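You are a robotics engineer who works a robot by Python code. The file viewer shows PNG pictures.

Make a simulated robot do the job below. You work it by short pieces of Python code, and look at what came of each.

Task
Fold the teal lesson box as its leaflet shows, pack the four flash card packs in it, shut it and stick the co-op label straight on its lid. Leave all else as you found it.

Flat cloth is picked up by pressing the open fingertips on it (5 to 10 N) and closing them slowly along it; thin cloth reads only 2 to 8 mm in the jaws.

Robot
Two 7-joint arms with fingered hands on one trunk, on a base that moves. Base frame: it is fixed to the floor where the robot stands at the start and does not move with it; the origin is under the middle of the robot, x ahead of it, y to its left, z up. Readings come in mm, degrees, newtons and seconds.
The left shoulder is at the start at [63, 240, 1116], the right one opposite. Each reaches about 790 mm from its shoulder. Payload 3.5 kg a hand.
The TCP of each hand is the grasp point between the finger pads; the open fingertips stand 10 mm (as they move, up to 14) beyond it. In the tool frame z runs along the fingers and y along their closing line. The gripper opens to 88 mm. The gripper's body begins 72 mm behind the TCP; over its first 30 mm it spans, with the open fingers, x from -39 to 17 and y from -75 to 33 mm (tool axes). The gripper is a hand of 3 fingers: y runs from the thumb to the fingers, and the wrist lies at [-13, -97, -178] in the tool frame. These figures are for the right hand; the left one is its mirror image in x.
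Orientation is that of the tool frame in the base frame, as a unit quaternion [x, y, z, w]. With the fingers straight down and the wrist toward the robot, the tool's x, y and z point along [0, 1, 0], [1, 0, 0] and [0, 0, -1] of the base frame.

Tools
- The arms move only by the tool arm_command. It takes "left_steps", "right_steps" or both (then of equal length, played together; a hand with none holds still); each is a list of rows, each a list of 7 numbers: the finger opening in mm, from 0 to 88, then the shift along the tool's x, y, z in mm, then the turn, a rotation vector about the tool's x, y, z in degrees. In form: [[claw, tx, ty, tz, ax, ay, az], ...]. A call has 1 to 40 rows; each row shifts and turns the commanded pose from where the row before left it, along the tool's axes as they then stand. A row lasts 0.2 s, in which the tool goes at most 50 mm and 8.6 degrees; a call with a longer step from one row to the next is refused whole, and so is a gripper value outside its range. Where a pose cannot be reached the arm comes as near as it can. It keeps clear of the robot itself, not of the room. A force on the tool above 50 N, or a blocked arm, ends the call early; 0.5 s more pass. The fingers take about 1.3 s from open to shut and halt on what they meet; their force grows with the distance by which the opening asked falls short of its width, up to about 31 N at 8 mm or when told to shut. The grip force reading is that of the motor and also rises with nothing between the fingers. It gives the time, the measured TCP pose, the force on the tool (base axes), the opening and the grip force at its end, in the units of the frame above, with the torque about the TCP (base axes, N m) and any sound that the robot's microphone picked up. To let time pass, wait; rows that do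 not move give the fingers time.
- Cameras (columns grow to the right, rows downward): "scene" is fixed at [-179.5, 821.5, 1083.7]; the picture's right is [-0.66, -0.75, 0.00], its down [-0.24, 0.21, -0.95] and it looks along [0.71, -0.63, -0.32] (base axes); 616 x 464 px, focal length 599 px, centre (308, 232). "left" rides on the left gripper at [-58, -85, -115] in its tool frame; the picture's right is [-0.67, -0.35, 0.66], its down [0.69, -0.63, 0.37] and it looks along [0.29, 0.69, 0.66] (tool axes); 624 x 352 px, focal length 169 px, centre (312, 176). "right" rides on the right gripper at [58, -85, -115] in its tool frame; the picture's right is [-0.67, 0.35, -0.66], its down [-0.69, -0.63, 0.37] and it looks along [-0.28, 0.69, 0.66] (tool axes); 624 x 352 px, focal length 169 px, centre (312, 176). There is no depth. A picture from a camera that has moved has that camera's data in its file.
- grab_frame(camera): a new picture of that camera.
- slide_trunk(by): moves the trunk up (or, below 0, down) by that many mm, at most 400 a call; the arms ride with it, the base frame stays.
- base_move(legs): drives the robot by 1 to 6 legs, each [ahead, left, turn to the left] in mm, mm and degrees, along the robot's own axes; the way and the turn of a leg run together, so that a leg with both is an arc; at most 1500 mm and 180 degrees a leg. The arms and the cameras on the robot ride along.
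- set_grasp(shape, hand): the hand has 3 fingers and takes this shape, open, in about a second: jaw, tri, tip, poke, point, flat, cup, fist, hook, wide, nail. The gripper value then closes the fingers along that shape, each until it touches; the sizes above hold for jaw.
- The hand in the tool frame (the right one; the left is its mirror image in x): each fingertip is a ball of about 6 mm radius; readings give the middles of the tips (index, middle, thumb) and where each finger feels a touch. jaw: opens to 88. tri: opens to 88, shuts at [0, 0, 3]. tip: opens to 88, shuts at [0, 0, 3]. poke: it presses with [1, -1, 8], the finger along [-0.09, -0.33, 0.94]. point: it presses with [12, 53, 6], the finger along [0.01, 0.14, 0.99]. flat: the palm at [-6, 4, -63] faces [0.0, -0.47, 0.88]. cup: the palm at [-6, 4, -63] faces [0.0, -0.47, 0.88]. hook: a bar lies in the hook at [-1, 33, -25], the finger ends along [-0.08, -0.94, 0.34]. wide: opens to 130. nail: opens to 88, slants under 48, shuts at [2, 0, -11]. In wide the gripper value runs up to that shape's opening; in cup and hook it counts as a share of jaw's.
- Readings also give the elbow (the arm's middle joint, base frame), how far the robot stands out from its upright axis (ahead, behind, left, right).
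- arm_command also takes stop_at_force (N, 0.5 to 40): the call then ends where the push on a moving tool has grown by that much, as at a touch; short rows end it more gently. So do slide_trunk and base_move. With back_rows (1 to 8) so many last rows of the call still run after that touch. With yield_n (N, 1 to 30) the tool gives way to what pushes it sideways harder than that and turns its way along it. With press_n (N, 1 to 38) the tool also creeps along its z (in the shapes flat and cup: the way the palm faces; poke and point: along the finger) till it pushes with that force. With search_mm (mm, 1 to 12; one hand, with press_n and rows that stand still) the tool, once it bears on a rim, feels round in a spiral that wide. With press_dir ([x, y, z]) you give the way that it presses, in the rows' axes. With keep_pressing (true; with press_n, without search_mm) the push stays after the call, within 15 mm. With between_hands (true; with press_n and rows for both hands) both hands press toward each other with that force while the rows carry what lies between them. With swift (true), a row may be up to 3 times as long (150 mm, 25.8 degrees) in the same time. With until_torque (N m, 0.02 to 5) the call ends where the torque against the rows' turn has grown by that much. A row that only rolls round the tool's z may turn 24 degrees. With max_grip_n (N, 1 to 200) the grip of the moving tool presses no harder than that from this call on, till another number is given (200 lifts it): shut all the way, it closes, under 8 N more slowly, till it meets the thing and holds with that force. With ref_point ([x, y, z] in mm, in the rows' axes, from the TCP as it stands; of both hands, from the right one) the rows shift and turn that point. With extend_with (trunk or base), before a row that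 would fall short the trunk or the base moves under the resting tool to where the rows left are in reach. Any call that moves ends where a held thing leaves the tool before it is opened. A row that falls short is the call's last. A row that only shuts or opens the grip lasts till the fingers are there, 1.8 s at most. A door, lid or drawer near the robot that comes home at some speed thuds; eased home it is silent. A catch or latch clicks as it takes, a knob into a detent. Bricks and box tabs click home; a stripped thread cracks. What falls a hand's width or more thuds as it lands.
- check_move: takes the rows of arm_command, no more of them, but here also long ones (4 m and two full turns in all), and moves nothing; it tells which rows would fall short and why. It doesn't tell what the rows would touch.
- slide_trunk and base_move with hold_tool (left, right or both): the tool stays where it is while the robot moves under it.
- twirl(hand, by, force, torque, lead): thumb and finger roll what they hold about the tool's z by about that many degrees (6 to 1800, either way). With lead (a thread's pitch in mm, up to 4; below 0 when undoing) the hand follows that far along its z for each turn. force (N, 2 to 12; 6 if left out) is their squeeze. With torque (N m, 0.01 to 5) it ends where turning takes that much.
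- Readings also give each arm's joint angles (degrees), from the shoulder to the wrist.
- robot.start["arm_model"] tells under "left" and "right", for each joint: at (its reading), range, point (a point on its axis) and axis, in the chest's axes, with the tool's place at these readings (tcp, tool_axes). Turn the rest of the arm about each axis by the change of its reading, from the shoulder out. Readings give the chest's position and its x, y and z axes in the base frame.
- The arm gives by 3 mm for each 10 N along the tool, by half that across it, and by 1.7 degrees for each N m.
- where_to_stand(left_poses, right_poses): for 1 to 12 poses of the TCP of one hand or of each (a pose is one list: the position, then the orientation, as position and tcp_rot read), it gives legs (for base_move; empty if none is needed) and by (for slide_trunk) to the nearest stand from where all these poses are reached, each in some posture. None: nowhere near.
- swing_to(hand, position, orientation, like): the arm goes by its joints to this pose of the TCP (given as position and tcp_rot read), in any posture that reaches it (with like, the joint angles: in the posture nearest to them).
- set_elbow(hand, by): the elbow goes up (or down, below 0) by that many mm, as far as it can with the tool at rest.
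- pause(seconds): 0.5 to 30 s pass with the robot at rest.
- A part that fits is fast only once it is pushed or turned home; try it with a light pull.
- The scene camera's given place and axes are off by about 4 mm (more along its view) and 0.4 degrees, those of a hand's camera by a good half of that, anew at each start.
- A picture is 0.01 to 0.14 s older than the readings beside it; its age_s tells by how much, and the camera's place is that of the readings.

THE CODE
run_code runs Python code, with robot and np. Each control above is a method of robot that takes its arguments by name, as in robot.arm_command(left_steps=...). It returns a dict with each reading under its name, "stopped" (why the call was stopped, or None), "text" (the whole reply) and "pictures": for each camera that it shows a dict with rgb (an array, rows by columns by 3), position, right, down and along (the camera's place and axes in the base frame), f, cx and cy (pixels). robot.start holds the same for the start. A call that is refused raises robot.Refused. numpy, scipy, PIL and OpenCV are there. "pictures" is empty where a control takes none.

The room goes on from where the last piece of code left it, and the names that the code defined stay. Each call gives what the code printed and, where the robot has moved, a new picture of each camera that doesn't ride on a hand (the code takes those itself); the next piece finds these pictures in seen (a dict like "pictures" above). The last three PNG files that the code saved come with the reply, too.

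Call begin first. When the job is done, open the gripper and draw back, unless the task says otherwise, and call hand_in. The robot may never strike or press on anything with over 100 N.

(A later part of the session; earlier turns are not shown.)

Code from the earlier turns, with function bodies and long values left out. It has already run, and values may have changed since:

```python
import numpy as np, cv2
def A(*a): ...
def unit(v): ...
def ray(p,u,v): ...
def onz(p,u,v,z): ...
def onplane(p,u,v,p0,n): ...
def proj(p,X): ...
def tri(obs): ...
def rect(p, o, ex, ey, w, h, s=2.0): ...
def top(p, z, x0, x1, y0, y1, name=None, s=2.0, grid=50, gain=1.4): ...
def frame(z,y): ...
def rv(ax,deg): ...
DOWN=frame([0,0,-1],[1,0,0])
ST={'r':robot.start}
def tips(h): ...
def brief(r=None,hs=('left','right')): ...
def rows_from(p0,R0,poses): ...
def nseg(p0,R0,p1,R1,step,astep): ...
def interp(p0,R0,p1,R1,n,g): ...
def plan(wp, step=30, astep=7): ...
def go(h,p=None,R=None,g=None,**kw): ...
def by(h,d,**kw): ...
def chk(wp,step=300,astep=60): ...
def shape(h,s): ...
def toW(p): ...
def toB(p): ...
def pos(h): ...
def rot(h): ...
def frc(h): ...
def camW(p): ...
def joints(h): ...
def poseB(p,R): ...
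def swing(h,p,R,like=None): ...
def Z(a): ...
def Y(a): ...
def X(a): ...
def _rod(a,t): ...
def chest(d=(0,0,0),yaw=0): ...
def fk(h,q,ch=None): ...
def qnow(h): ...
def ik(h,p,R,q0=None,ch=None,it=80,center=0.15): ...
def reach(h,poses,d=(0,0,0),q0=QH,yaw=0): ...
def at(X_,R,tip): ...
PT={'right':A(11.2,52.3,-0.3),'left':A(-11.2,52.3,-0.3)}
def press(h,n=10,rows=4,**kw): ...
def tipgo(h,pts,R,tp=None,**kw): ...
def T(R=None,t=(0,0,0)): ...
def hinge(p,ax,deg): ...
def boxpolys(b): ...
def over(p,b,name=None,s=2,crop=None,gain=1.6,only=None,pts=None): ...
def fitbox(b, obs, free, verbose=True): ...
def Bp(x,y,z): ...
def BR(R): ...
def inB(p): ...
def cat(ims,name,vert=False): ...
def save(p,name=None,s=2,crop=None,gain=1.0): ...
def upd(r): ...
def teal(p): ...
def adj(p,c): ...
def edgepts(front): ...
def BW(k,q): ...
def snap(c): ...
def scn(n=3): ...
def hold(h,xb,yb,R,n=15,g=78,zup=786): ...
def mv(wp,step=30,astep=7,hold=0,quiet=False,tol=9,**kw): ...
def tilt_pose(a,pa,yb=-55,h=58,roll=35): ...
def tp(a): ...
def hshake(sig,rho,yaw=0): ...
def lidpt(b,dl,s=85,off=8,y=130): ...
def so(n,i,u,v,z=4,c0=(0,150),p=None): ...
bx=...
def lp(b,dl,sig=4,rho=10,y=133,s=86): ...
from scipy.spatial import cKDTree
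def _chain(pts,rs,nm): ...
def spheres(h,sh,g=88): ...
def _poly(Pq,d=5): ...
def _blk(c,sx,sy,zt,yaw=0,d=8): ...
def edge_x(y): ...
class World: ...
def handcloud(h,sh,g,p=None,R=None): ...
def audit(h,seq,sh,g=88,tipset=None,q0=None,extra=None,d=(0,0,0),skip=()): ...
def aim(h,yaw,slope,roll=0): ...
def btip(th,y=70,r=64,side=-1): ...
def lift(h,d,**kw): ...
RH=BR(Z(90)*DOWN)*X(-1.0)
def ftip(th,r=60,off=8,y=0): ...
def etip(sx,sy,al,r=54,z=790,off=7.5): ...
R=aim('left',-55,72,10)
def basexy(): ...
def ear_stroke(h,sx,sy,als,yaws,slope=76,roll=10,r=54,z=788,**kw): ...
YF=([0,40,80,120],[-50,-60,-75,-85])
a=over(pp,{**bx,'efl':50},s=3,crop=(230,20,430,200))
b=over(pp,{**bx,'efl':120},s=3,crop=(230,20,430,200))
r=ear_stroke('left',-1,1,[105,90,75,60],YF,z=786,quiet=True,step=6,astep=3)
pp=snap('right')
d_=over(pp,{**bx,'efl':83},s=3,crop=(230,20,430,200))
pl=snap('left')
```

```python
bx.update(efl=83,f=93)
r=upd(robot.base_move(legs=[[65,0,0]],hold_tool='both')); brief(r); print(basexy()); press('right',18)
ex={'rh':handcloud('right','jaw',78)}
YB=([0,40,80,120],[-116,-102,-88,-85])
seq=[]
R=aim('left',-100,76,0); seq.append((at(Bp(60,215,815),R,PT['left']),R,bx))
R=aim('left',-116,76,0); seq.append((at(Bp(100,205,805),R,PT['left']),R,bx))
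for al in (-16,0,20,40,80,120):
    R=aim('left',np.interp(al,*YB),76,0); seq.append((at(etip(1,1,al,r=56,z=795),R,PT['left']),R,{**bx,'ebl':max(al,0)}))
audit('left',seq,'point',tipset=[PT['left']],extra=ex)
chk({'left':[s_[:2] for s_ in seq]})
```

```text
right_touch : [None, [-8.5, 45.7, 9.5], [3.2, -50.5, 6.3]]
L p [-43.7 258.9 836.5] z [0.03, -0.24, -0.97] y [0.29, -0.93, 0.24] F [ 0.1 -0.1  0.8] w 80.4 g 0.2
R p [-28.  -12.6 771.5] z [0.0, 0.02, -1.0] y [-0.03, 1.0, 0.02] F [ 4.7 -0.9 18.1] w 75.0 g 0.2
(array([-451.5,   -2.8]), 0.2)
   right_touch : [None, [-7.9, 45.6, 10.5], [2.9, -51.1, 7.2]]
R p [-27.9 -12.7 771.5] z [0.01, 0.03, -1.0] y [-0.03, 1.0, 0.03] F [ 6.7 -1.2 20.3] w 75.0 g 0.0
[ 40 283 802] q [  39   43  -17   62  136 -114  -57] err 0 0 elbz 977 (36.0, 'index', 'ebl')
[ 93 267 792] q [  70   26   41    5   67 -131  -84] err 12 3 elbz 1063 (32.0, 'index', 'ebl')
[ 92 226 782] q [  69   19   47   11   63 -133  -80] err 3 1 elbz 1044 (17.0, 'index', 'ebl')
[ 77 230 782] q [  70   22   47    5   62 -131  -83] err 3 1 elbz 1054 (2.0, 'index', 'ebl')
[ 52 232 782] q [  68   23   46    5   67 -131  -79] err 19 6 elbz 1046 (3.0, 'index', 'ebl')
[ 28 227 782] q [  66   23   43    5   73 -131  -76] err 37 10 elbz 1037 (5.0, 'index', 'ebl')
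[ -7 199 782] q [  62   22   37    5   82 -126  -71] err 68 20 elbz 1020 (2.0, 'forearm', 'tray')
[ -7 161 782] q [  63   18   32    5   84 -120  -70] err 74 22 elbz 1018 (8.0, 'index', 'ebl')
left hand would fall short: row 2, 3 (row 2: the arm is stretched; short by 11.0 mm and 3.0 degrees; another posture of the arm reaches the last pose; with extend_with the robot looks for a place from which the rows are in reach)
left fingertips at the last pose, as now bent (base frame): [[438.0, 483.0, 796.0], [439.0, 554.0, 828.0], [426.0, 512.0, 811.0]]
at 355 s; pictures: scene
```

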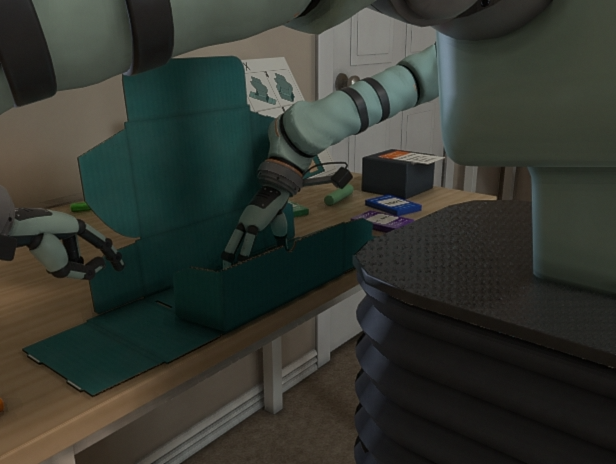

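```python
lift('right',15)
r=upd(robot.base_move(legs=[[55,0,0]],hold_tool='both')); print(basexy())
hold('right',0,-30,BR(Z(90)*DOWN)*X(-0.7),n=14,g=70)
seq=[]
R=aim('left',-100,76,0); seq.append((at(Bp(60,215,815),R,PT['left']),R,bx))
R=aim('left',-114,76,0); seq.append((at(Bp(98,205,805),R,PT['left']),R,bx))
YB=([0,40,80,120],[-114,-102,-88,-85])
for al in (-16,0,20,40,80,120):
    R=aim('left',np.interp(al,*YB),76,0); seq.append((at(etip(1,1,al,r=56,z=795),R,PT['left']),R,{**bx,'ebl':max(al,0)}))
audit('left',seq,'point',tipset=[PT['left']],extra=ex)
chk({'left':[s_[:2] for s_ in seq]})
```

```text
(array([-398.2,   -7.1]), 0.2)
STOPPED: stopped in row 7 (right hand): the force on the tool changed by as much as was asked; the commanded pose now lies on the row's line, as far along as the tool got
   right_touch : [None, [-7.5, 42.4, 10.4], [1.2, -44.8, 9.1]]
R p [-30.8 -13.9 772.9] z [0.0, 0.02, -1.0] y [-0.03, 1.0, 0.02] F [ 0.7 -0.1  0.8] w 69.1 g 0.0
   off right [-0.7 -0.9 12.9] 0.0
   right_touch : [None, [-8.0, 41.0, 9.8], [2.7, -48.3, 8.0]]
R p [-30.5 -13.  771.4] z [0.0, 0.02, -1.0] y [-0.04, 1.0, 0.02] F [-0.3 -1.8 14.8] w 67.1 g 0.1
[[ -5.8   8.9 768.8]
 [  8.3  10.1 769.3]
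 [ -0.2 -73.  768.6]]
[ 40 283 802] q [  29   51  -19   80  138 -104  -56] err 0 0 elbz 977 (36.0, 'index', 'ebl')
[ 90 268 792] q [  46   41  -25   54  142 -123  -63] err 0 0 elbz 989 (30.0, 'index', 'ebl')
[ 90 227 782] q [  46   37  -25   57  137 -119  -62] err 0 0 elbz 976 (17.0, 'index', 'ebl')
[ 75 231 782] q [  43   40  -27   62  139 -116  -61] err 0 0 elbz 975 (2.0, 'index', 'ebl')
[ 51 232 782] q [  35   44  -25   75  136 -107  -59] err 0 0 elbz 966 (3.0, 'index', 'ebl')
[ 28 227 782] q [ 28  47 -23  85 131 -98 -55] err 0 0 elbz 958 (5.0, 'index', 'ebl')
[ -7 199 782] q [ 17  49 -22 103 117 -77 -46] err 0 0 elbz 950 (7.0, 'index', 'ebl')
[ -7 161 782] q [ 19  49 -27 106 109 -69 -41] err 0 0 elbz 948 (8.0, 'index', 'ebl')
every row is in reach
left fingertips at the last pose, as now bent (base frame): [[438.0, 482.0, 795.0], [439.0, 553.0, 828.0], [426.0, 511.0, 811.0]]
at 362 s; pictures: scene
```

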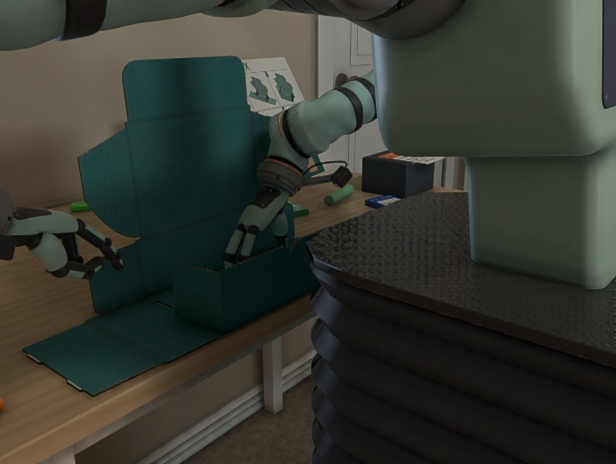

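```python
mv({'left':[s_[:2] for s_ in seq[:3]]},step=12,quiet=True); print(frc('left'),ST['r'].get('left_touch'))
r=ear_stroke('left',1,1,[0,12,25,38,50],YB,roll=0,r=55,z=792,quiet=True,step=5,astep=3,hold=2); print(r['left_mean force'],r.get('left_touch'))
s=scn(); a=over(s,{**bx,'ebl':50},s=3,crop=(40,160,260,380))
r=ear_stroke('left',1,1,[65,80,95,108,120],YB,roll=0,z=784,quiet=True,step=5,astep=3,hold=3); print(r['left_mean force'],r.get('left_touch'),inB(tips('left')[0]))
r=ear_stroke('left',1,1,[105,90,75,60],YB,roll=0,z=786,quiet=True,step=6,astep=3)
tipgo('left',[Bp(10,200,860)],aim('left',-85,76,0),quiet=True)
pl=snap('left'); over(pl,{**bx,'ebl':83},'b.png')
s=scn(); b=over(s,{**bx,'ebl':83},s=3,crop=(40,160,260,380)); cat([a,b],'a.png')
```

```text
[-0.2 -0.4 -0.4] None
[0.99, 1.68, 0.35] [[-15.9, 58.3, 3.7], None, None]
[-0.47, 0.98, -0.04] [[-8.0, 56.5, 4.1], None, None] [ 22.9  93.  781.9]
at 378 s; pictures: scene, b.png, a.png
```

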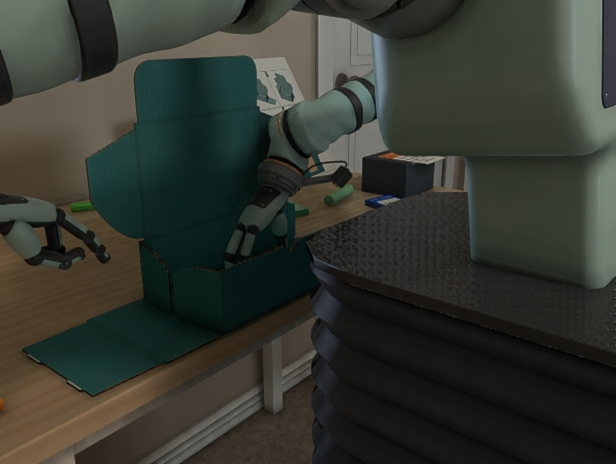

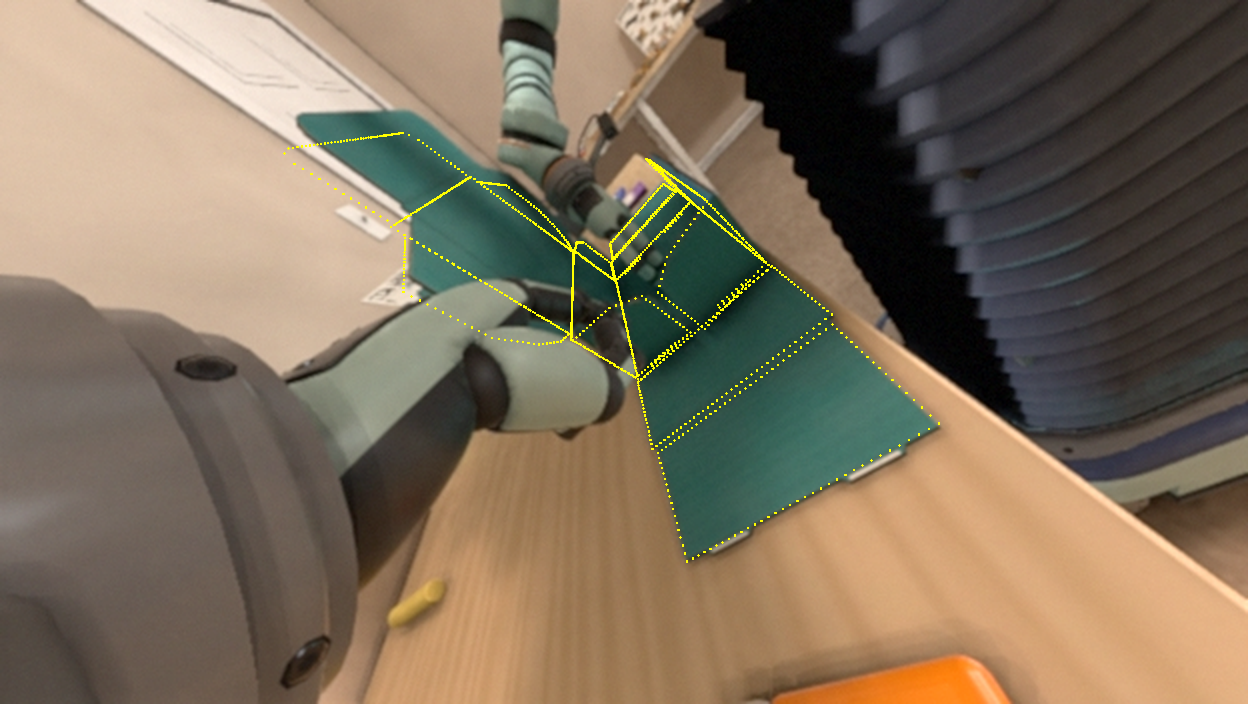

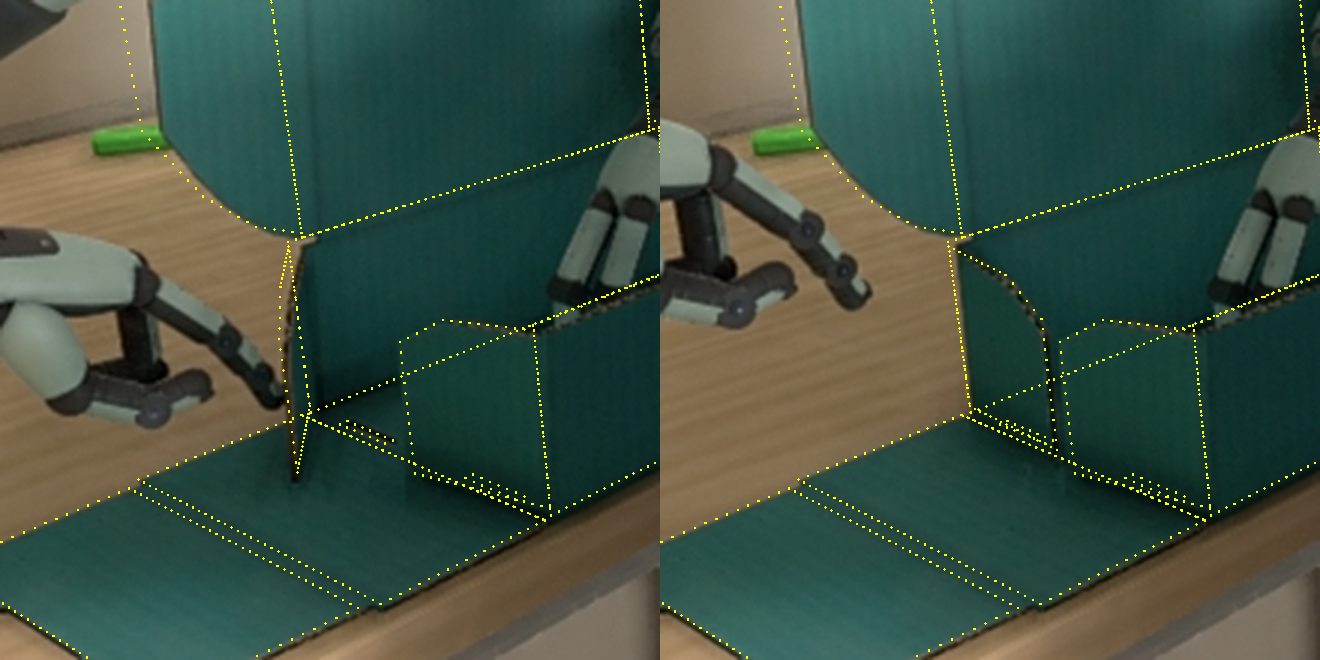

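```python
bx.update(ebl=83,b=91)
lift('right',18); go('right',Bp(-5,-200,815),RH,step=25,quiet=True); go('right',Bp(-5,-230,860),quiet=True)
shape('right','point'); print(ST['r']['right_fingertips'])
go('left',Bp(-5,230,880),RLh:=BR(Z(-90)*DOWN)*X(-0.7),quiet=True); shape('left','jaw')
go('left',Bp(-5,30,870),RLh,g=70,quiet=True); joints('left')
hold('left',-5,30,RLh,n=14,g=70)
ex={'lh':handcloud('left','jaw',70)}
seq=[]
R=aim('right',100,76,0); seq.append((at(Bp(60,-215,815),R,PT['right']),R,bx))
R=aim('right',114,76,0); seq.append((at(Bp(98,-205,805),R,PT['right']),R,bx))
YBr=([0,40,80,120],[114,102,88,85])
for al in (-16,0,20,40,80,120):
    R=aim('right',np.interp(al,*YBr),76,0); seq.append((at(etip(1,-1,al,r=56,z=795),R,PT['right']),R,{**bx,'ebr':max(al,0)}))
audit('right',seq,'point',tipset=[PT['right']],extra=ex)
chk({'right':[s_[:2] for s_ in seq]})
pl=snap('left'); over(pl,bx,'b.png')
```

```text
[[11.7, 55.8, -1.6], [-7.5, -6.2, -46.1], [16.4, 28.1, -22.6]]
left [52.0, 50.2, -54.4, 123.0, 94.2, -71.5, 4.7] elbow [-125.   414.4 1025.6]
STOPPED: stopped in row 7 (left hand): the force on the tool changed by as much as was asked; the commanded pose now lies on the row's line, as far along as the tool got
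L p [-37.2  46.6 772.8] z [-0.0, -0.01, -1.0] y [0.04, -1.0, 0.01] F [ 0.4 -0.3 -0.2] w 67.6 g 0.1
   off left [-0.3 -0.2 12.8] 0.2
   left_touch : [None, [8.3, 40.9, 8.7], [-3.0, -46.8, 8.7]]
L p [-38.3  47.1 772.8] z [0.0, -0.01, -1.0] y [0.04, -1.0, 0.01] F [-0.9 -0.5 14.2] w 70.1 g 0.1
[[-11.1 -10.  769.6]
 [  3.3  -9.7 770. ]
 [ -6.3  72.7 769.9]]
[  57 -243  802] q [  35   47  -24   78  135 -103  -55] err 0 0 elbz 974 (34.0, 'index', 'ebr')
[ 106 -226  792] q [  51   34  -25   49  138 -125  -62] err 0 0 elbz 989 (33.0, 'index', 'ebr')
[ 103 -185  782] q [  50   30  -25   51  133 -120  -61] err 0 0 elbz 977 (20.0, 'index', 'ebr')
[  88 -190  782] q [  47   33  -29   58  135 -117  -61] err 0 0 elbz 973 (5.0, 'index', 'ebr')
[  64 -193  782] q [  40   39  -29   71  133 -107  -58] err 0 0 elbz 962 (6.0, 'index', 'ebr')
[  41 -188  782] q [ 34  42 -28  82 129 -98 -54] err 0 0 elbz 954 (7.0, 'index', 'ebr')
[   5 -163  782] q [ 23  46 -28 101 114 -77 -44] err 0 0 elbz 945 (8.0, 'index', 'ebr')
[   2 -124  782] q [ 25  44 -33 104 106 -69 -38] err 0 0 elbz 943 (6.0, 'index', 'ebr')
every row is in reach
right fingertips at the last pose, as now bent (base frame): [[468.0, 304.0, 795.0], [493.0, 237.0, 828.0], [467.0, 272.0, 811.0]]
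at 393 s; pictures: scene, b.png
```

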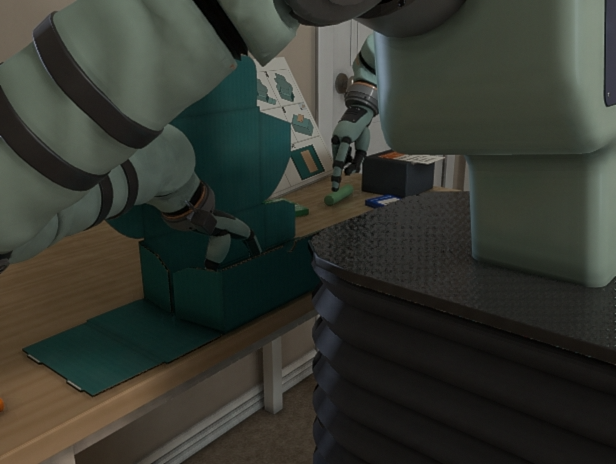

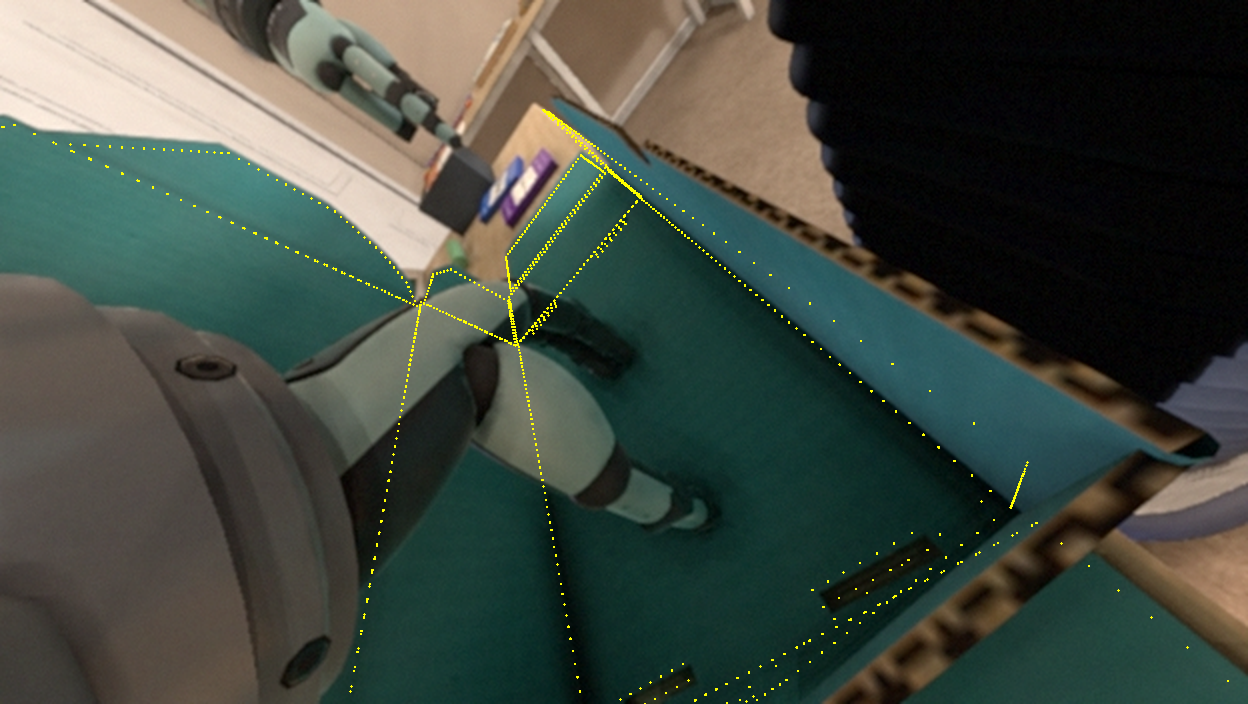

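```python
bx['f']=87
mv({'right':[s_[:2] for s_ in seq[:3]]},step=12,quiet=True); print(frc('right'),ST['r'].get('right_touch'))
r=ear_stroke('right',1,-1,[0,12,25,38,50],YBr,roll=0,r=55,z=792,quiet=True,step=5,astep=3,hold=2); print(r['right_mean force'],r.get('right_touch'))
r=ear_stroke('right',1,-1,[65,80,95,108,120],YBr,roll=0,z=784,quiet=True,step=5,astep=3,hold=3); print(r['right_mean force'],r.get('right_touch'),inB(tips('right')[0]))
r=ear_stroke('right',1,-1,[105,90,75,60],YBr,roll=0,z=786,quiet=True,step=6,astep=3)
tipgo('right',[Bp(10,-200,860)],aim('right',85,76,0),quiet=True)
pp=snap('right'); over(pp,{**bx,'ebr':83},'b.png')
lift('left',15)
r=upd(robot.base_move(legs=[[-120,0,0]],hold_tool='both')); print(basexy())
hold('left',-5,30,RLh,n=14,g=70); joints('left'); joints('right')
YFr=([0,40,80,120],[50,60,75,85])
seq=[(at(Bp(-100,-215,850),aim('right',55,76,10),PT['right']),aim('right',55,76,10),bx)]
for al in (-22,0,40,80,120):
    R=aim('right',np.interp(al,*YFr),76,10); seq.append((at(etip(-1,-1,al,z=790),R,PT['right']),R,{**bx,'ebr':83,'efr':max(al,0)}))
audit('right',seq,'point',tipset=[PT['right']],extra=ex)
chk({'right':[s_[:2] for s_ in seq]})
```

```text
[ 0.1  0.2 -0.9] None
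[0.88, -0.78, 0.19] [[16.0, 58.2, 4.0], None, None]
[-0.14, -1.14, -0.11] [[9.0, 58.2, 3.5], None, None] [ 23.9 -91.7 783.4]
(array([-512.5,   -8.2]), -0.1)
STOPPED: stopped in row 7 (left hand): the force on the tool changed by as much as was asked; the commanded pose now lies on the row's line, as far along as the tool got
L p [-37.1  47.7 774.1] z [-0.0, -0.01, -1.0] y [0.03, -1.0, 0.01] F [ 0.2 -0.2  0.2] w 67.7 g 0.0
   off left [-0.1  0.8 14.1] 0.0
   left_touch : [None, [7.9, 40.5, 9.9], [-3.2, -47.2, 8.5]]
L p [-37.5  45.  771.3] z [0.01, -0.02, -1.0] y [0.03, -1.0, 0.02] F [-0.7 -0.2 15.4] w 68.4 g 0.1
[[-10.6 -12.2 768.3]
 [  3.7 -11.9 769.3]
 [ -5.7  70.  768.6]]
left [52.6, 36.7, -54.3, 86.1, 100.4, -66.9, -26.2] elbow [-223.3  352.9  980.8]
right [46.5, 58.2, -41.1, 80.3, 138.7, -77.2, -54.2] elbow [-271.3 -464.4 1033.4]
[-151 -245  837] q [ 13  87 -39 130  62 -19  15] err 0 0 elbz 1109 (56.0, 'index', 'efr')
[-158 -188  777] q [  8  63 -38 128  39 -36  31] err 0 0 elbz 992 (23.0, 'index', 'efr')
[-138 -194  777] q [ 12  65 -41 125  42 -34  30] err 0 0 elbz 1001 (3.0, 'index', 'efr')
[ -94 -190  777] q [ 33  69 -57 114  66 -22   6] err 0 0 elbz 1038 (6.0, 'index', 'efr')
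[ -59 -164  777] q [ 30  52 -39 100 101 -50 -30] err 0 0 elbz 970 (7.0, 'index', 'efr')
[ -53 -128  777] q [ 31  40 -31  93 104 -68 -34] err 0 0 elbz 936 (7.0, 'index', 'efr')
every row is in reach
right fingertips at the last pose, as now bent (base frame): [[422.0, 296.0, 791.0], [436.0, 226.0, 823.0], [416.0, 265.0, 807.0]]
at 419 s; pictures: scene, b.png
```

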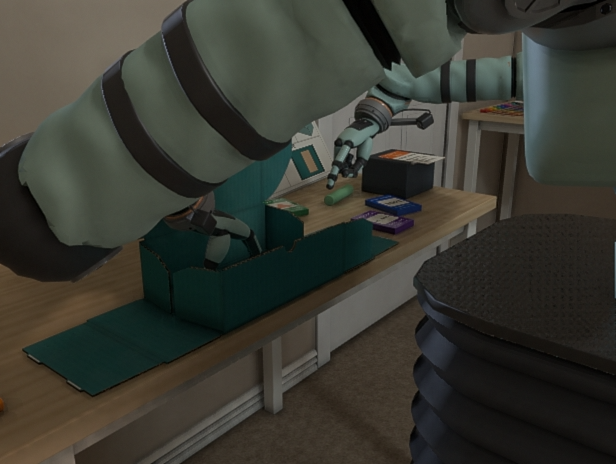

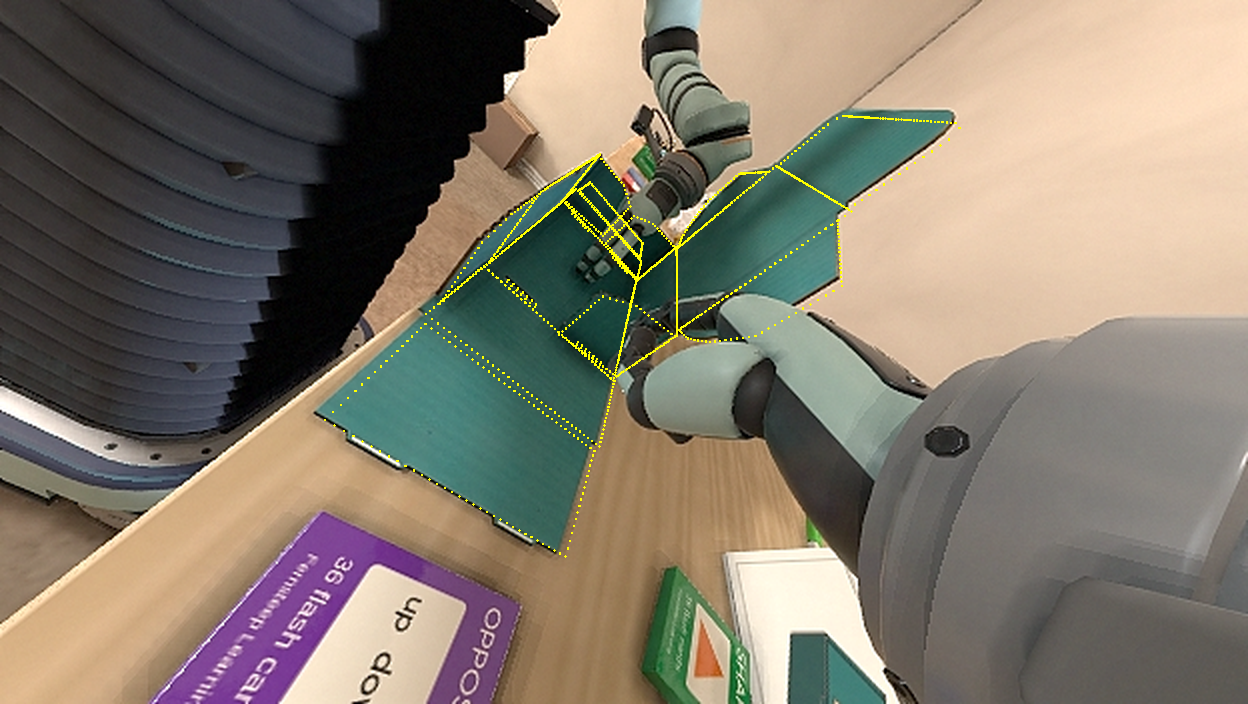

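```python
bx.update(ebr=83,x=-32.5,yaw=1.1)
mv({'right':[s_[:2] for s_ in seq[:2]]},step=15,quiet=True); print(frc('right'),ST['r'].get('right_touch'))
r=ear_stroke('right',-1,-1,[-8,5,20,35,50],YFr,quiet=True,step=5,astep=3,hold=2); print(r['right_mean force'],r.get('right_touch'))
r=ear_stroke('right',-1,-1,[65,80,95,108,120],YFr,z=784,quiet=True,step=5,astep=3,hold=3); print(r['right_mean force'],r.get('right_touch'),inB(tips('right')[0]))
r=ear_stroke('right',-1,-1,[105,90,75,60],YFr,z=786,quiet=True,step=6,astep=3)
tipgo('right',[Bp(-10,-190,860),Bp(-10,-130,930)],aim('right',85,90,0),quiet=True)
bx['efr']=83
pp=snap('right'); over(pp,bx,'b.png')
pl=snap('left'); over(pl,bx,'a.png')
```

```text
[-0.4 -0.   0. ] None
[-0.54, -0.86, 0.03] [[8.8, 60.2, 4.7], None, None]
[0.34, -0.91, -0.29] [[16.0, 56.6, 4.3], None, None] [-26.7 -88.1 783.5]
at 436 s; pictures: scene, b.png, a.png
```

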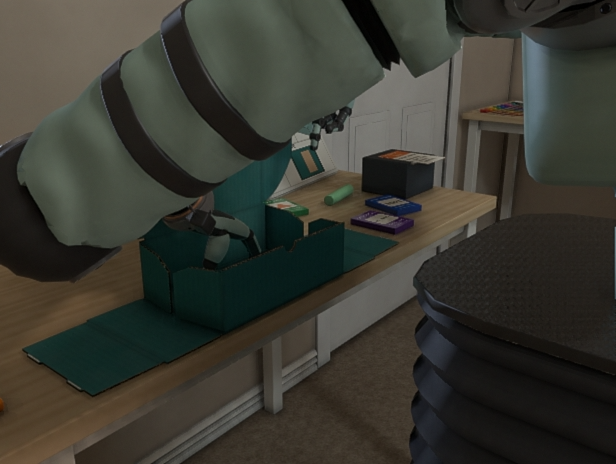

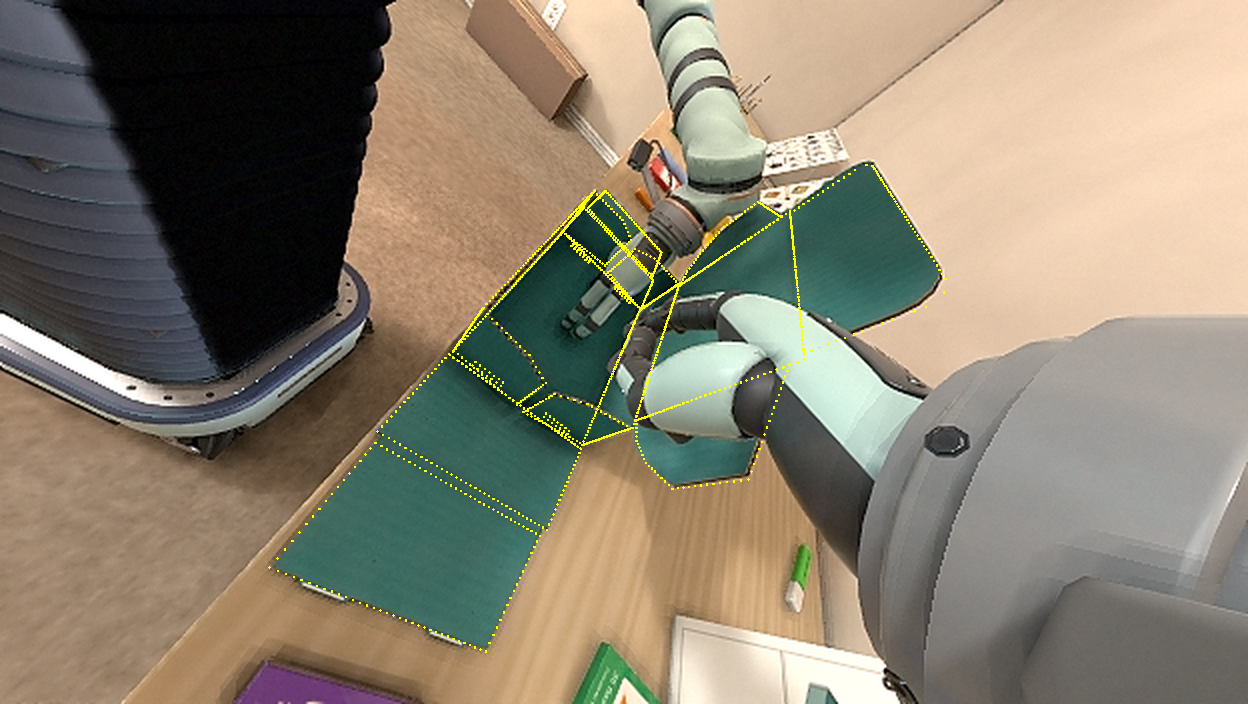

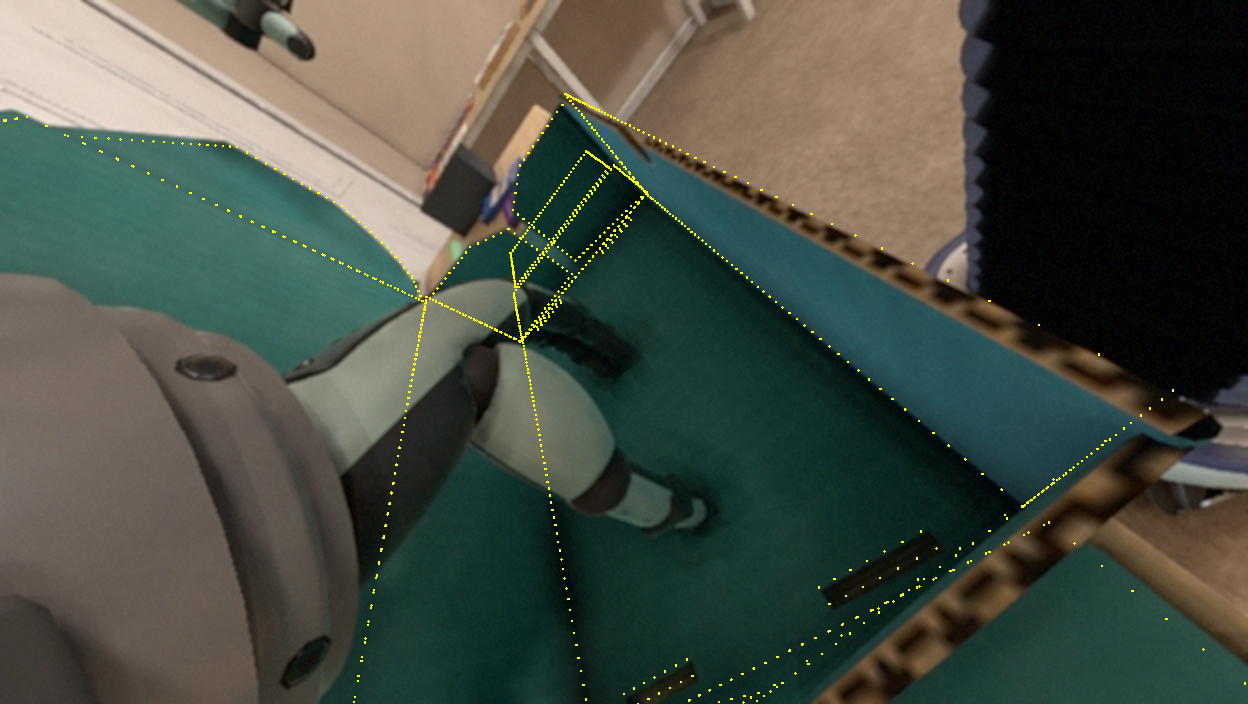

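```python
def edge_x(y): return -112-0.038*y
bx.update(f=89)
lift('left',8)
Rs=Z(2.2)*Y(12)*Z(-90)*DOWN*X(-0.7)
go('left',Bp(-45,5,778),Rs,g=85,step=10,hold=2,quiet=True); print(inB(tips('left')))
w=World(bx); print(w.clear('left',Bp(-63,5,778),Rs,'jaw',85,tipset=[A(-5,48,3),A(0,-48,3)]))
r=go('left',[-62-63.5,17+5-3,778],Rs,step=3,hold=2); print(tips('left'))
go('left',[-62-30,19,780],Rs,step=8,quiet=True)
b_={**bx,'x':-62,'yaw':2.2}
pp=snap('right'); over(pp,b_,'b.png')
s=scn(); over(s,b_,'a.png',s=3,crop=(0,150,440,430))
```

```text
[[-49.7 -44.1 774.7]
 [-36.8 -43.8 771.8]
 [-47.1  52.7 774.3]]
(5.0, 'index', 'f')
L p [-125.9   21.7  779. ] z [-0.2, -0.02, -0.98] y [0.04, -1.0, 0.01] F [ 1.5 -0.6  0.9] w 81.2 g 0.1
   off left [-0.4  2.7  1. ] 0.2
[[-129.3  -26.2  777.2]
 [-116.3  -25.6  774.3]
 [-128.5   70.6  776.8]]
at 444 s; pictures: scene, b.png, a.png
```

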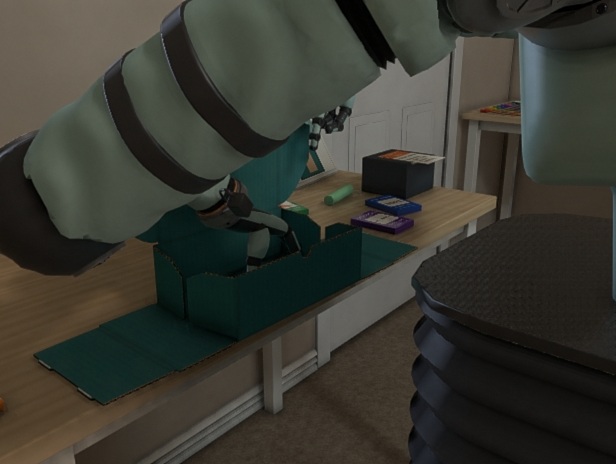

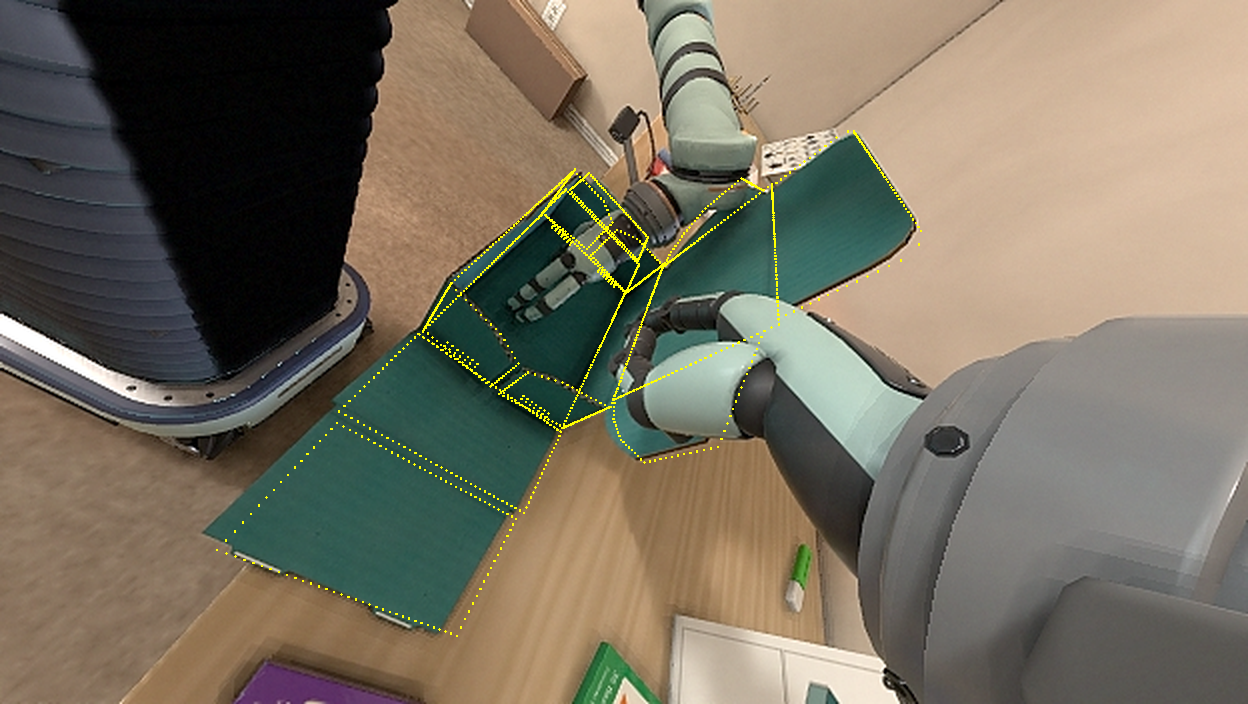

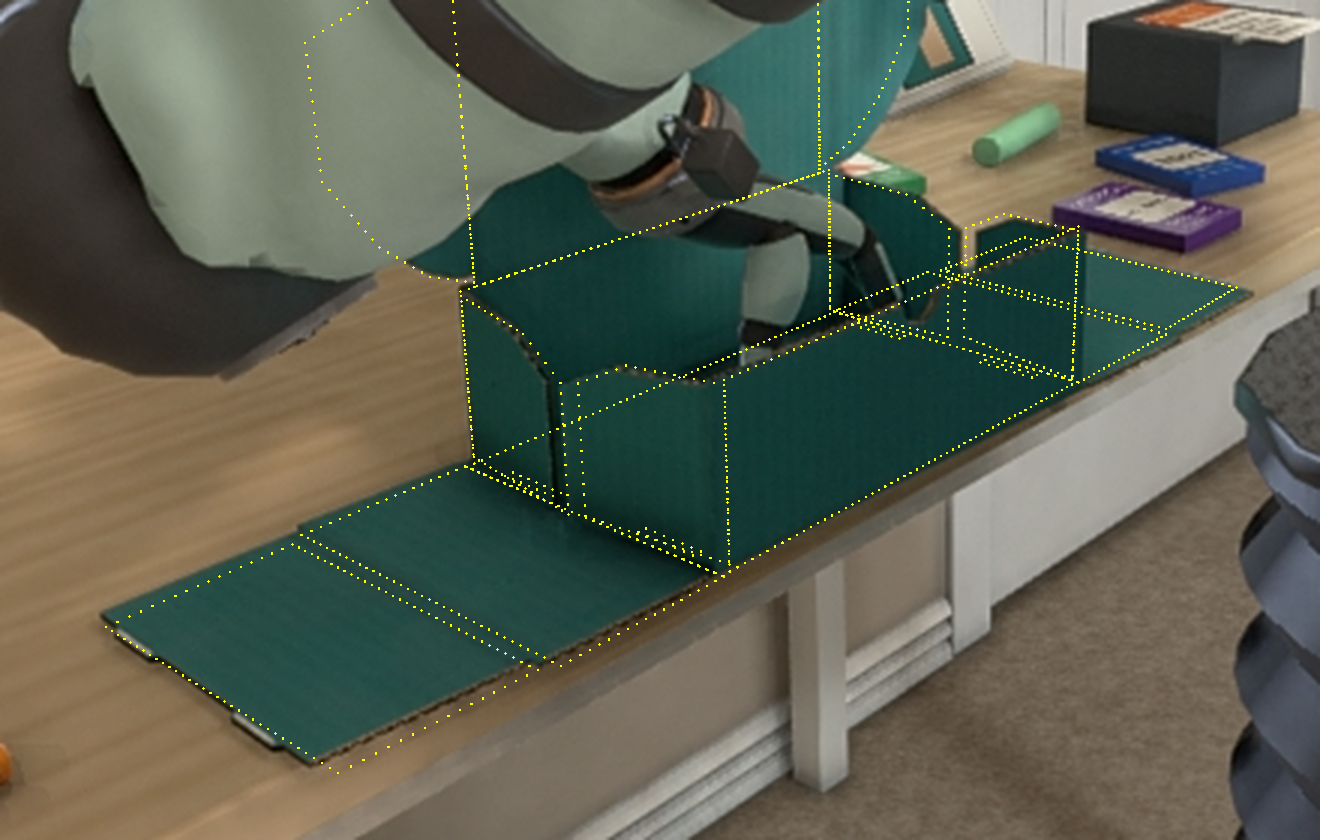

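```python
def S3(n,i,u,v): return (s,n,i,u/3,150+v/3)
def H2(p,n,i,u,v): return (p,n,i,u/2,v/2)
b_=fitbox({**b_,'z':762.3},[S3('il',1,314,762),S3('il',2,101,614),S3('ir',1,1252,293),H2(pp,'ir',1,204,531),H2(pp,'ir',2,443,631),S3('ebl',2,549,375),S3('efl',2,560,382),S3('efr',2,977,232),S3('ebr',2,959,228),S3('f',2,722,381),S3('f',3,1085,231),S3('b',2,462,290),H2(pp,'dr',3,638,458)],['x','y','yaw','f','b','ebl','efl','efr','ebr'])
over(s,b_,'a.png',s=3,crop=(0,150,440,430))
```

```text
{'x': -63.1, 'y': 18.0, 'yaw': 0.3, 'f': 87.0, 'b': 90.3, 'ebl': 82.4, 'efl': 77.6, 'efr': 83.5, 'ebr': 80.4} res [-0.4  1.9 -1.1  1.3 -0.5  0.1 -1.2  1.5 -0.7  0.9  0.5  1.6  0.4  0.8 -0.5 -1.6 -0.1 -0.1 -1.8  0.8  0.9  0.4 -1.4 -0.4 -0.   1.1]
at 444 s; pictures: a.png
```

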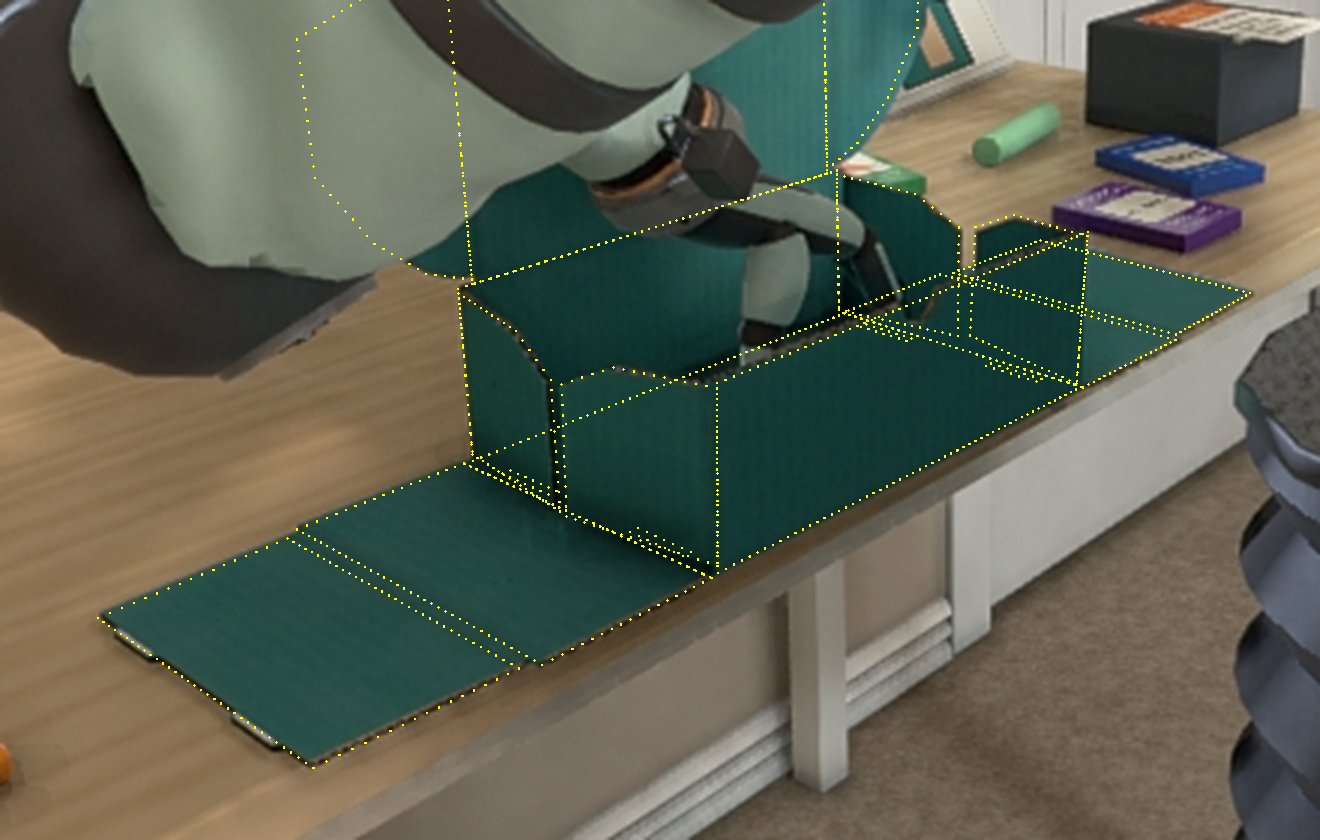

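```python
bx=dict(b_); bx['z']=761.5
RLh=BR(Z(-90)*DOWN)*X(-0.7)
hold('left',-3,40,RLh,n=14,g=70)
def contact(h,R,sh,g,tipt,tipw,nrm,b,panels):
    # slide the hand back along nrm until it just clears the given panels
    t=cKDTree(np.vstack([_poly(boxpolys(b)[n],2) for n in panels])); C,r,nm=spheres(h,sh,g); p=at(tipw,R,tipt); C=R.apply(C)+p
    o=60.
    while o>0:
        d=t.query(C+nrm*(o-0.5))[0]-r-1.5
        if d.min()<0: break
        o-=0.5
    return p+nrm*o,nm[int(np.argmin(d))],o
def side_seq(h,sy,ths,verbose=True):
    out=[]; n='l' if sy>0 else 'r'
    for th in ths:
        yaw=-sy*np.interp(th,[0,45,70,92],[40,62,78,85]); sl=np.interp(th,[0,45,92],[50,52,65]); R=aim(h,yaw,sl,0)
        xb=np.interp(th,[0,40,70,92],[-61,-58,-35,-20]); r=np.interp(th,[0,45,92],[52,56,60]); t=np.radians(th)
        b={**bx,'s'+n:th}; nrm=Z(bx['yaw']).apply([0,sy*np.sin(t),-np.cos(t)])
        p,part,o=contact(h,R,'point',0,PT[h],Bp(xb,sy*(116.5+r*np.cos(t)),761.5+r*np.sin(t)),nrm,b,['s'+n,'i'+n])
        if verbose: print(th,part,o,end=' | ')
        out.append((p,R,b))
    return out
sq=side_seq('right',-1,[0,10,20,30,40,50,60,70,80,90]); print()
ex={'lh':handcloud('left','jaw',70)}
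p0,R0,_=sq[0]
pre=[(p0+A(-45,-35,130),R0,bx),(p0+A(-45,-35,-8),R0,bx),(p0+A(0,0,-8),R0,bx)]
audit('right',pre+sq,'point',extra=ex,skip=('sr','ir'))
audit('right',pre,'point',extra=ex)
```

```text
STOPPED: stopped in row 7 (left hand): the force on the tool changed by as much as was asked; the commanded pose now lies on the row's line, as far along as the tool got
L p [-68.5  57.7 771.9] z [-0.0, -0.01, -1.0] y [0.01, -1.0, 0.01] F [-0.7  0.1 -0.5] w 68.9 g 0.0
   off left [-2.2 -0.3 11.9] 0.0
   left_touch : [None, [7.9, 39.5, 9.5], [-2.9, -46.3, 9.0]]
L p [-67.7  55.8 773. ] z [0.0, -0.01, -1.0] y [0.01, -1.0, 0.01] F [-0.8  1.  15.4] w 72.3 g 1.3
[[ -9.1  -3.  770.5]
 [  4.8  -2.4 770.8]
 [ -4.7  79.7 769.5]]
0 index 28.5 | 10 index 27.0 | 20 index 21.0 | 30 index 17.0 | 40 index 11.0 | 50 index 7.5 | 60 index 7.5 | 70 index 7.5 | 80 index 7.5 | 90 index 7.5 | 
[-191 -220  829] q [-18  68 -25 130  62  11 -27] err 0 0 elbz 1029 (92.0, 'index', 'f')
[-191 -220  691] q [ -1  59 -52 102  39  32 -20] err 0 0 elbz 968 (57.0, 'index', 'table')
[-146 -185  691] q [  3  51 -48  99  39  22 -17] err 0 0 elbz 937 (11.0, 'index', 'table')
[-146 -185  699] q [  2  51 -46 101  38  20 -15] err 0 0 elbz 938 (11.0, 'index', 'table')
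[-143 -192  711] q [  7  57 -50 101  33  22  -6] err 0 0 elbz 959 (10.0, 'index', 'table')
[-139 -195  727] q [ 11  62 -53 103  25  23   4] err 0 0 elbz 979 (9.0, 'index', 'table')
[-135 -194  741] q [ 15  65 -56 103  16  24  14] err 0 0 elbz 995 (14.0, 'middle', 'table')
[-131 -189  756] q [ 19  67 -57 104   6  26  26] err 0 0 elbz 1007 (21.0, 'middle', 'table')
[-120 -183  768] q [ 26  67 -59 103  -7  28  39] err 0 0 elbz 1018 (21.0, 'middle', 'table')
[-108 -178  778] q [ 33  67 -62 100 -21  32  53] err 0 0 elbz 1028 (28.0, 'middle', 'table')
[ -95 -172  786] q [ 38  66 -63  97 -34  39  63] err 0 0 elbz 1033 (20.0, 'index', 'efr')
[ -86 -163  793] q [ 43  65 -64  96 -41  41  70] err 0 0 elbz 1038 (10.0, 'index', 'efr')
[ -77 -154  798] q [ 48  63 -66  95 -47  43  75] err 0 0 elbz 1043 (-0.0, 'index', 'efr')
[-191 -220  829] q [-18  68 -25 130  62  11 -27] err 0 0 elbz 1029 (92.0, 'index', 'f')
[-191 -220  691] q [ -1  59 -52 102  39  32 -20] err 0 0 elbz 968 (43.0, 'index', 'sr')
[-146 -185  691] q [  3  51 -48  99  39  22 -17] err 0 0 elbz 937 (8.0, 'index', 'sr')
at 448 s; pictures: scene
```

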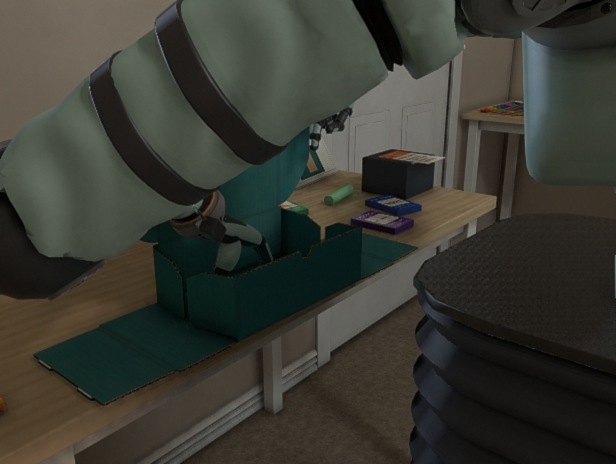

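```python
R=aim('right',60,76,0)
pth=[(at(Bp(10,-110,880),R,PT['right']),R,bx),(at(btip(105,y=-70),R,PT['right']),R,bx),(at(btip(86,y=-70),R,PT['right']),R,{**bx,'b':86})]
audit('right',pth,'point',tipset=[PT['right']],extra=ex)
chk({'right':[s_[:2] for s_ in pth+pth[::-1]+pre+sq]})
```

```text
[ -68 -142  867] q [ 43  67 -50 118  83 -40   4] err 0 0 elbz 1052 (55.0, 'middle', 'dr')
[ -27 -101  808] q [ 42  50 -49 103  79 -43  -3] err 0 0 elbz 988 (-6.0, 'middle', 'ebr')
[  -7 -101  813] q [ 42  46 -45  98  83 -47  -7] err 0 0 elbz 977 (-6.0, 'middle', 'ebr')
every row is in reach
right fingertips at the last pose, as now bent (base frame): [[394.0, 261.0, 821.0], [417.0, 188.0, 839.0], [392.0, 227.0, 830.0]]
at 448 s; pictures: scene
```

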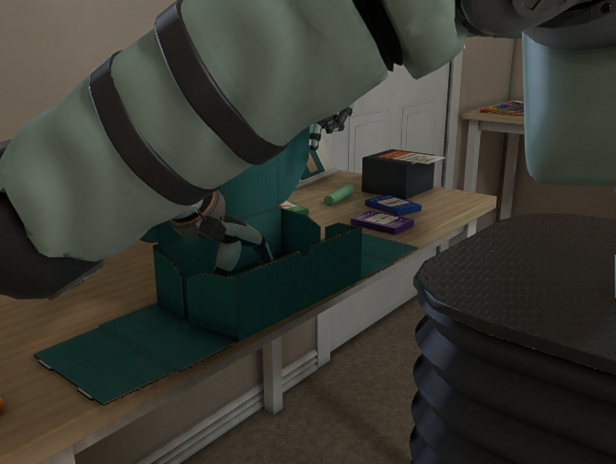

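```python
pth=[(at(Bp(10,-110,900),R,PT['right']),R,bx),(at(btip(98,y=-75,r=115),R,PT['right']),R,bx),(at(btip(85.5,y=-75,r=115),R,PT['right']),R,{**bx,'b':85.5})]
audit('right',pth,'point',tipset=[PT['right']],extra=ex)
mv({'right':[s_[:2] for s_ in pth[:2]]},step=20,quiet=True)
r=go('right',*pth[2][:2],step=3,hold=2,quiet=True); print(r.get('right_touch'))
mv({'right':[s_[:2] for s_ in pth[1::-1]]},step=15,quiet=True)
bx['b']=86
mv({'right':[(at(Bp(-40,-200,900),R,PT['right']),R)]+[s_[:2] for s_ in pre[:2]]},step=25); joints('right')
go('right',*pre[2][:2],step=6,stop_at_force=4); print(inB(tips('right')))
s=scn(); over(s,bx,'a.png',s=3,crop=(0,50,440,430))
```

```text
[ -68 -142  887] q [ 45  68 -50 120  84 -41   6] err 0 0 elbz 1065 (54.0, 'middle', 'dr')
[ -27 -106  861] q [ 47  55 -49 109  83 -46   4] err 0 0 elbz 1020 (14.0, 'middle', 'dr')
[  -2 -106  864] q [ 47  51 -44 103  87 -51  -1] err 0 0 elbz 1007 (-1.0, 'middle', 'dr')
None
   left_touch : [[-7.9, 42.8, 9.2], [7.6, 38.7, 9.2], [-2.9, -45.2, 9.0]]
R p [-190.3 -220.1  689. ] z [0.49, 0.41, -0.77] y [0.58, 0.5, 0.64] F [ 0.1 -0.3 -1.1] w 80.6 g 0.1
right [-6.1, 54.9, -43.6, 101.6, 27.4, 27.3, -10.0] elbow [-497.5 -482.4  953.6]
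   left_touch : [[-8.0, 43.5, 8.9], [8.5, 39.2, 8.3], [-2.6, -44.6, 9.5]]
R p [-145.5 -187.3  694.2] z [0.49, 0.41, -0.77] y [0.59, 0.49, 0.64] F [0.5 0.1 0.5] w 80.6 g 0.0
   off right [ 0.9 -2.1  3. ] 0.4
[[ -59.6 -170.   728.1]
 [-104.5 -233.8  727.1]
 [ -88.6 -190.5  729.1]]
at 461 s; pictures: scene, a.png
```

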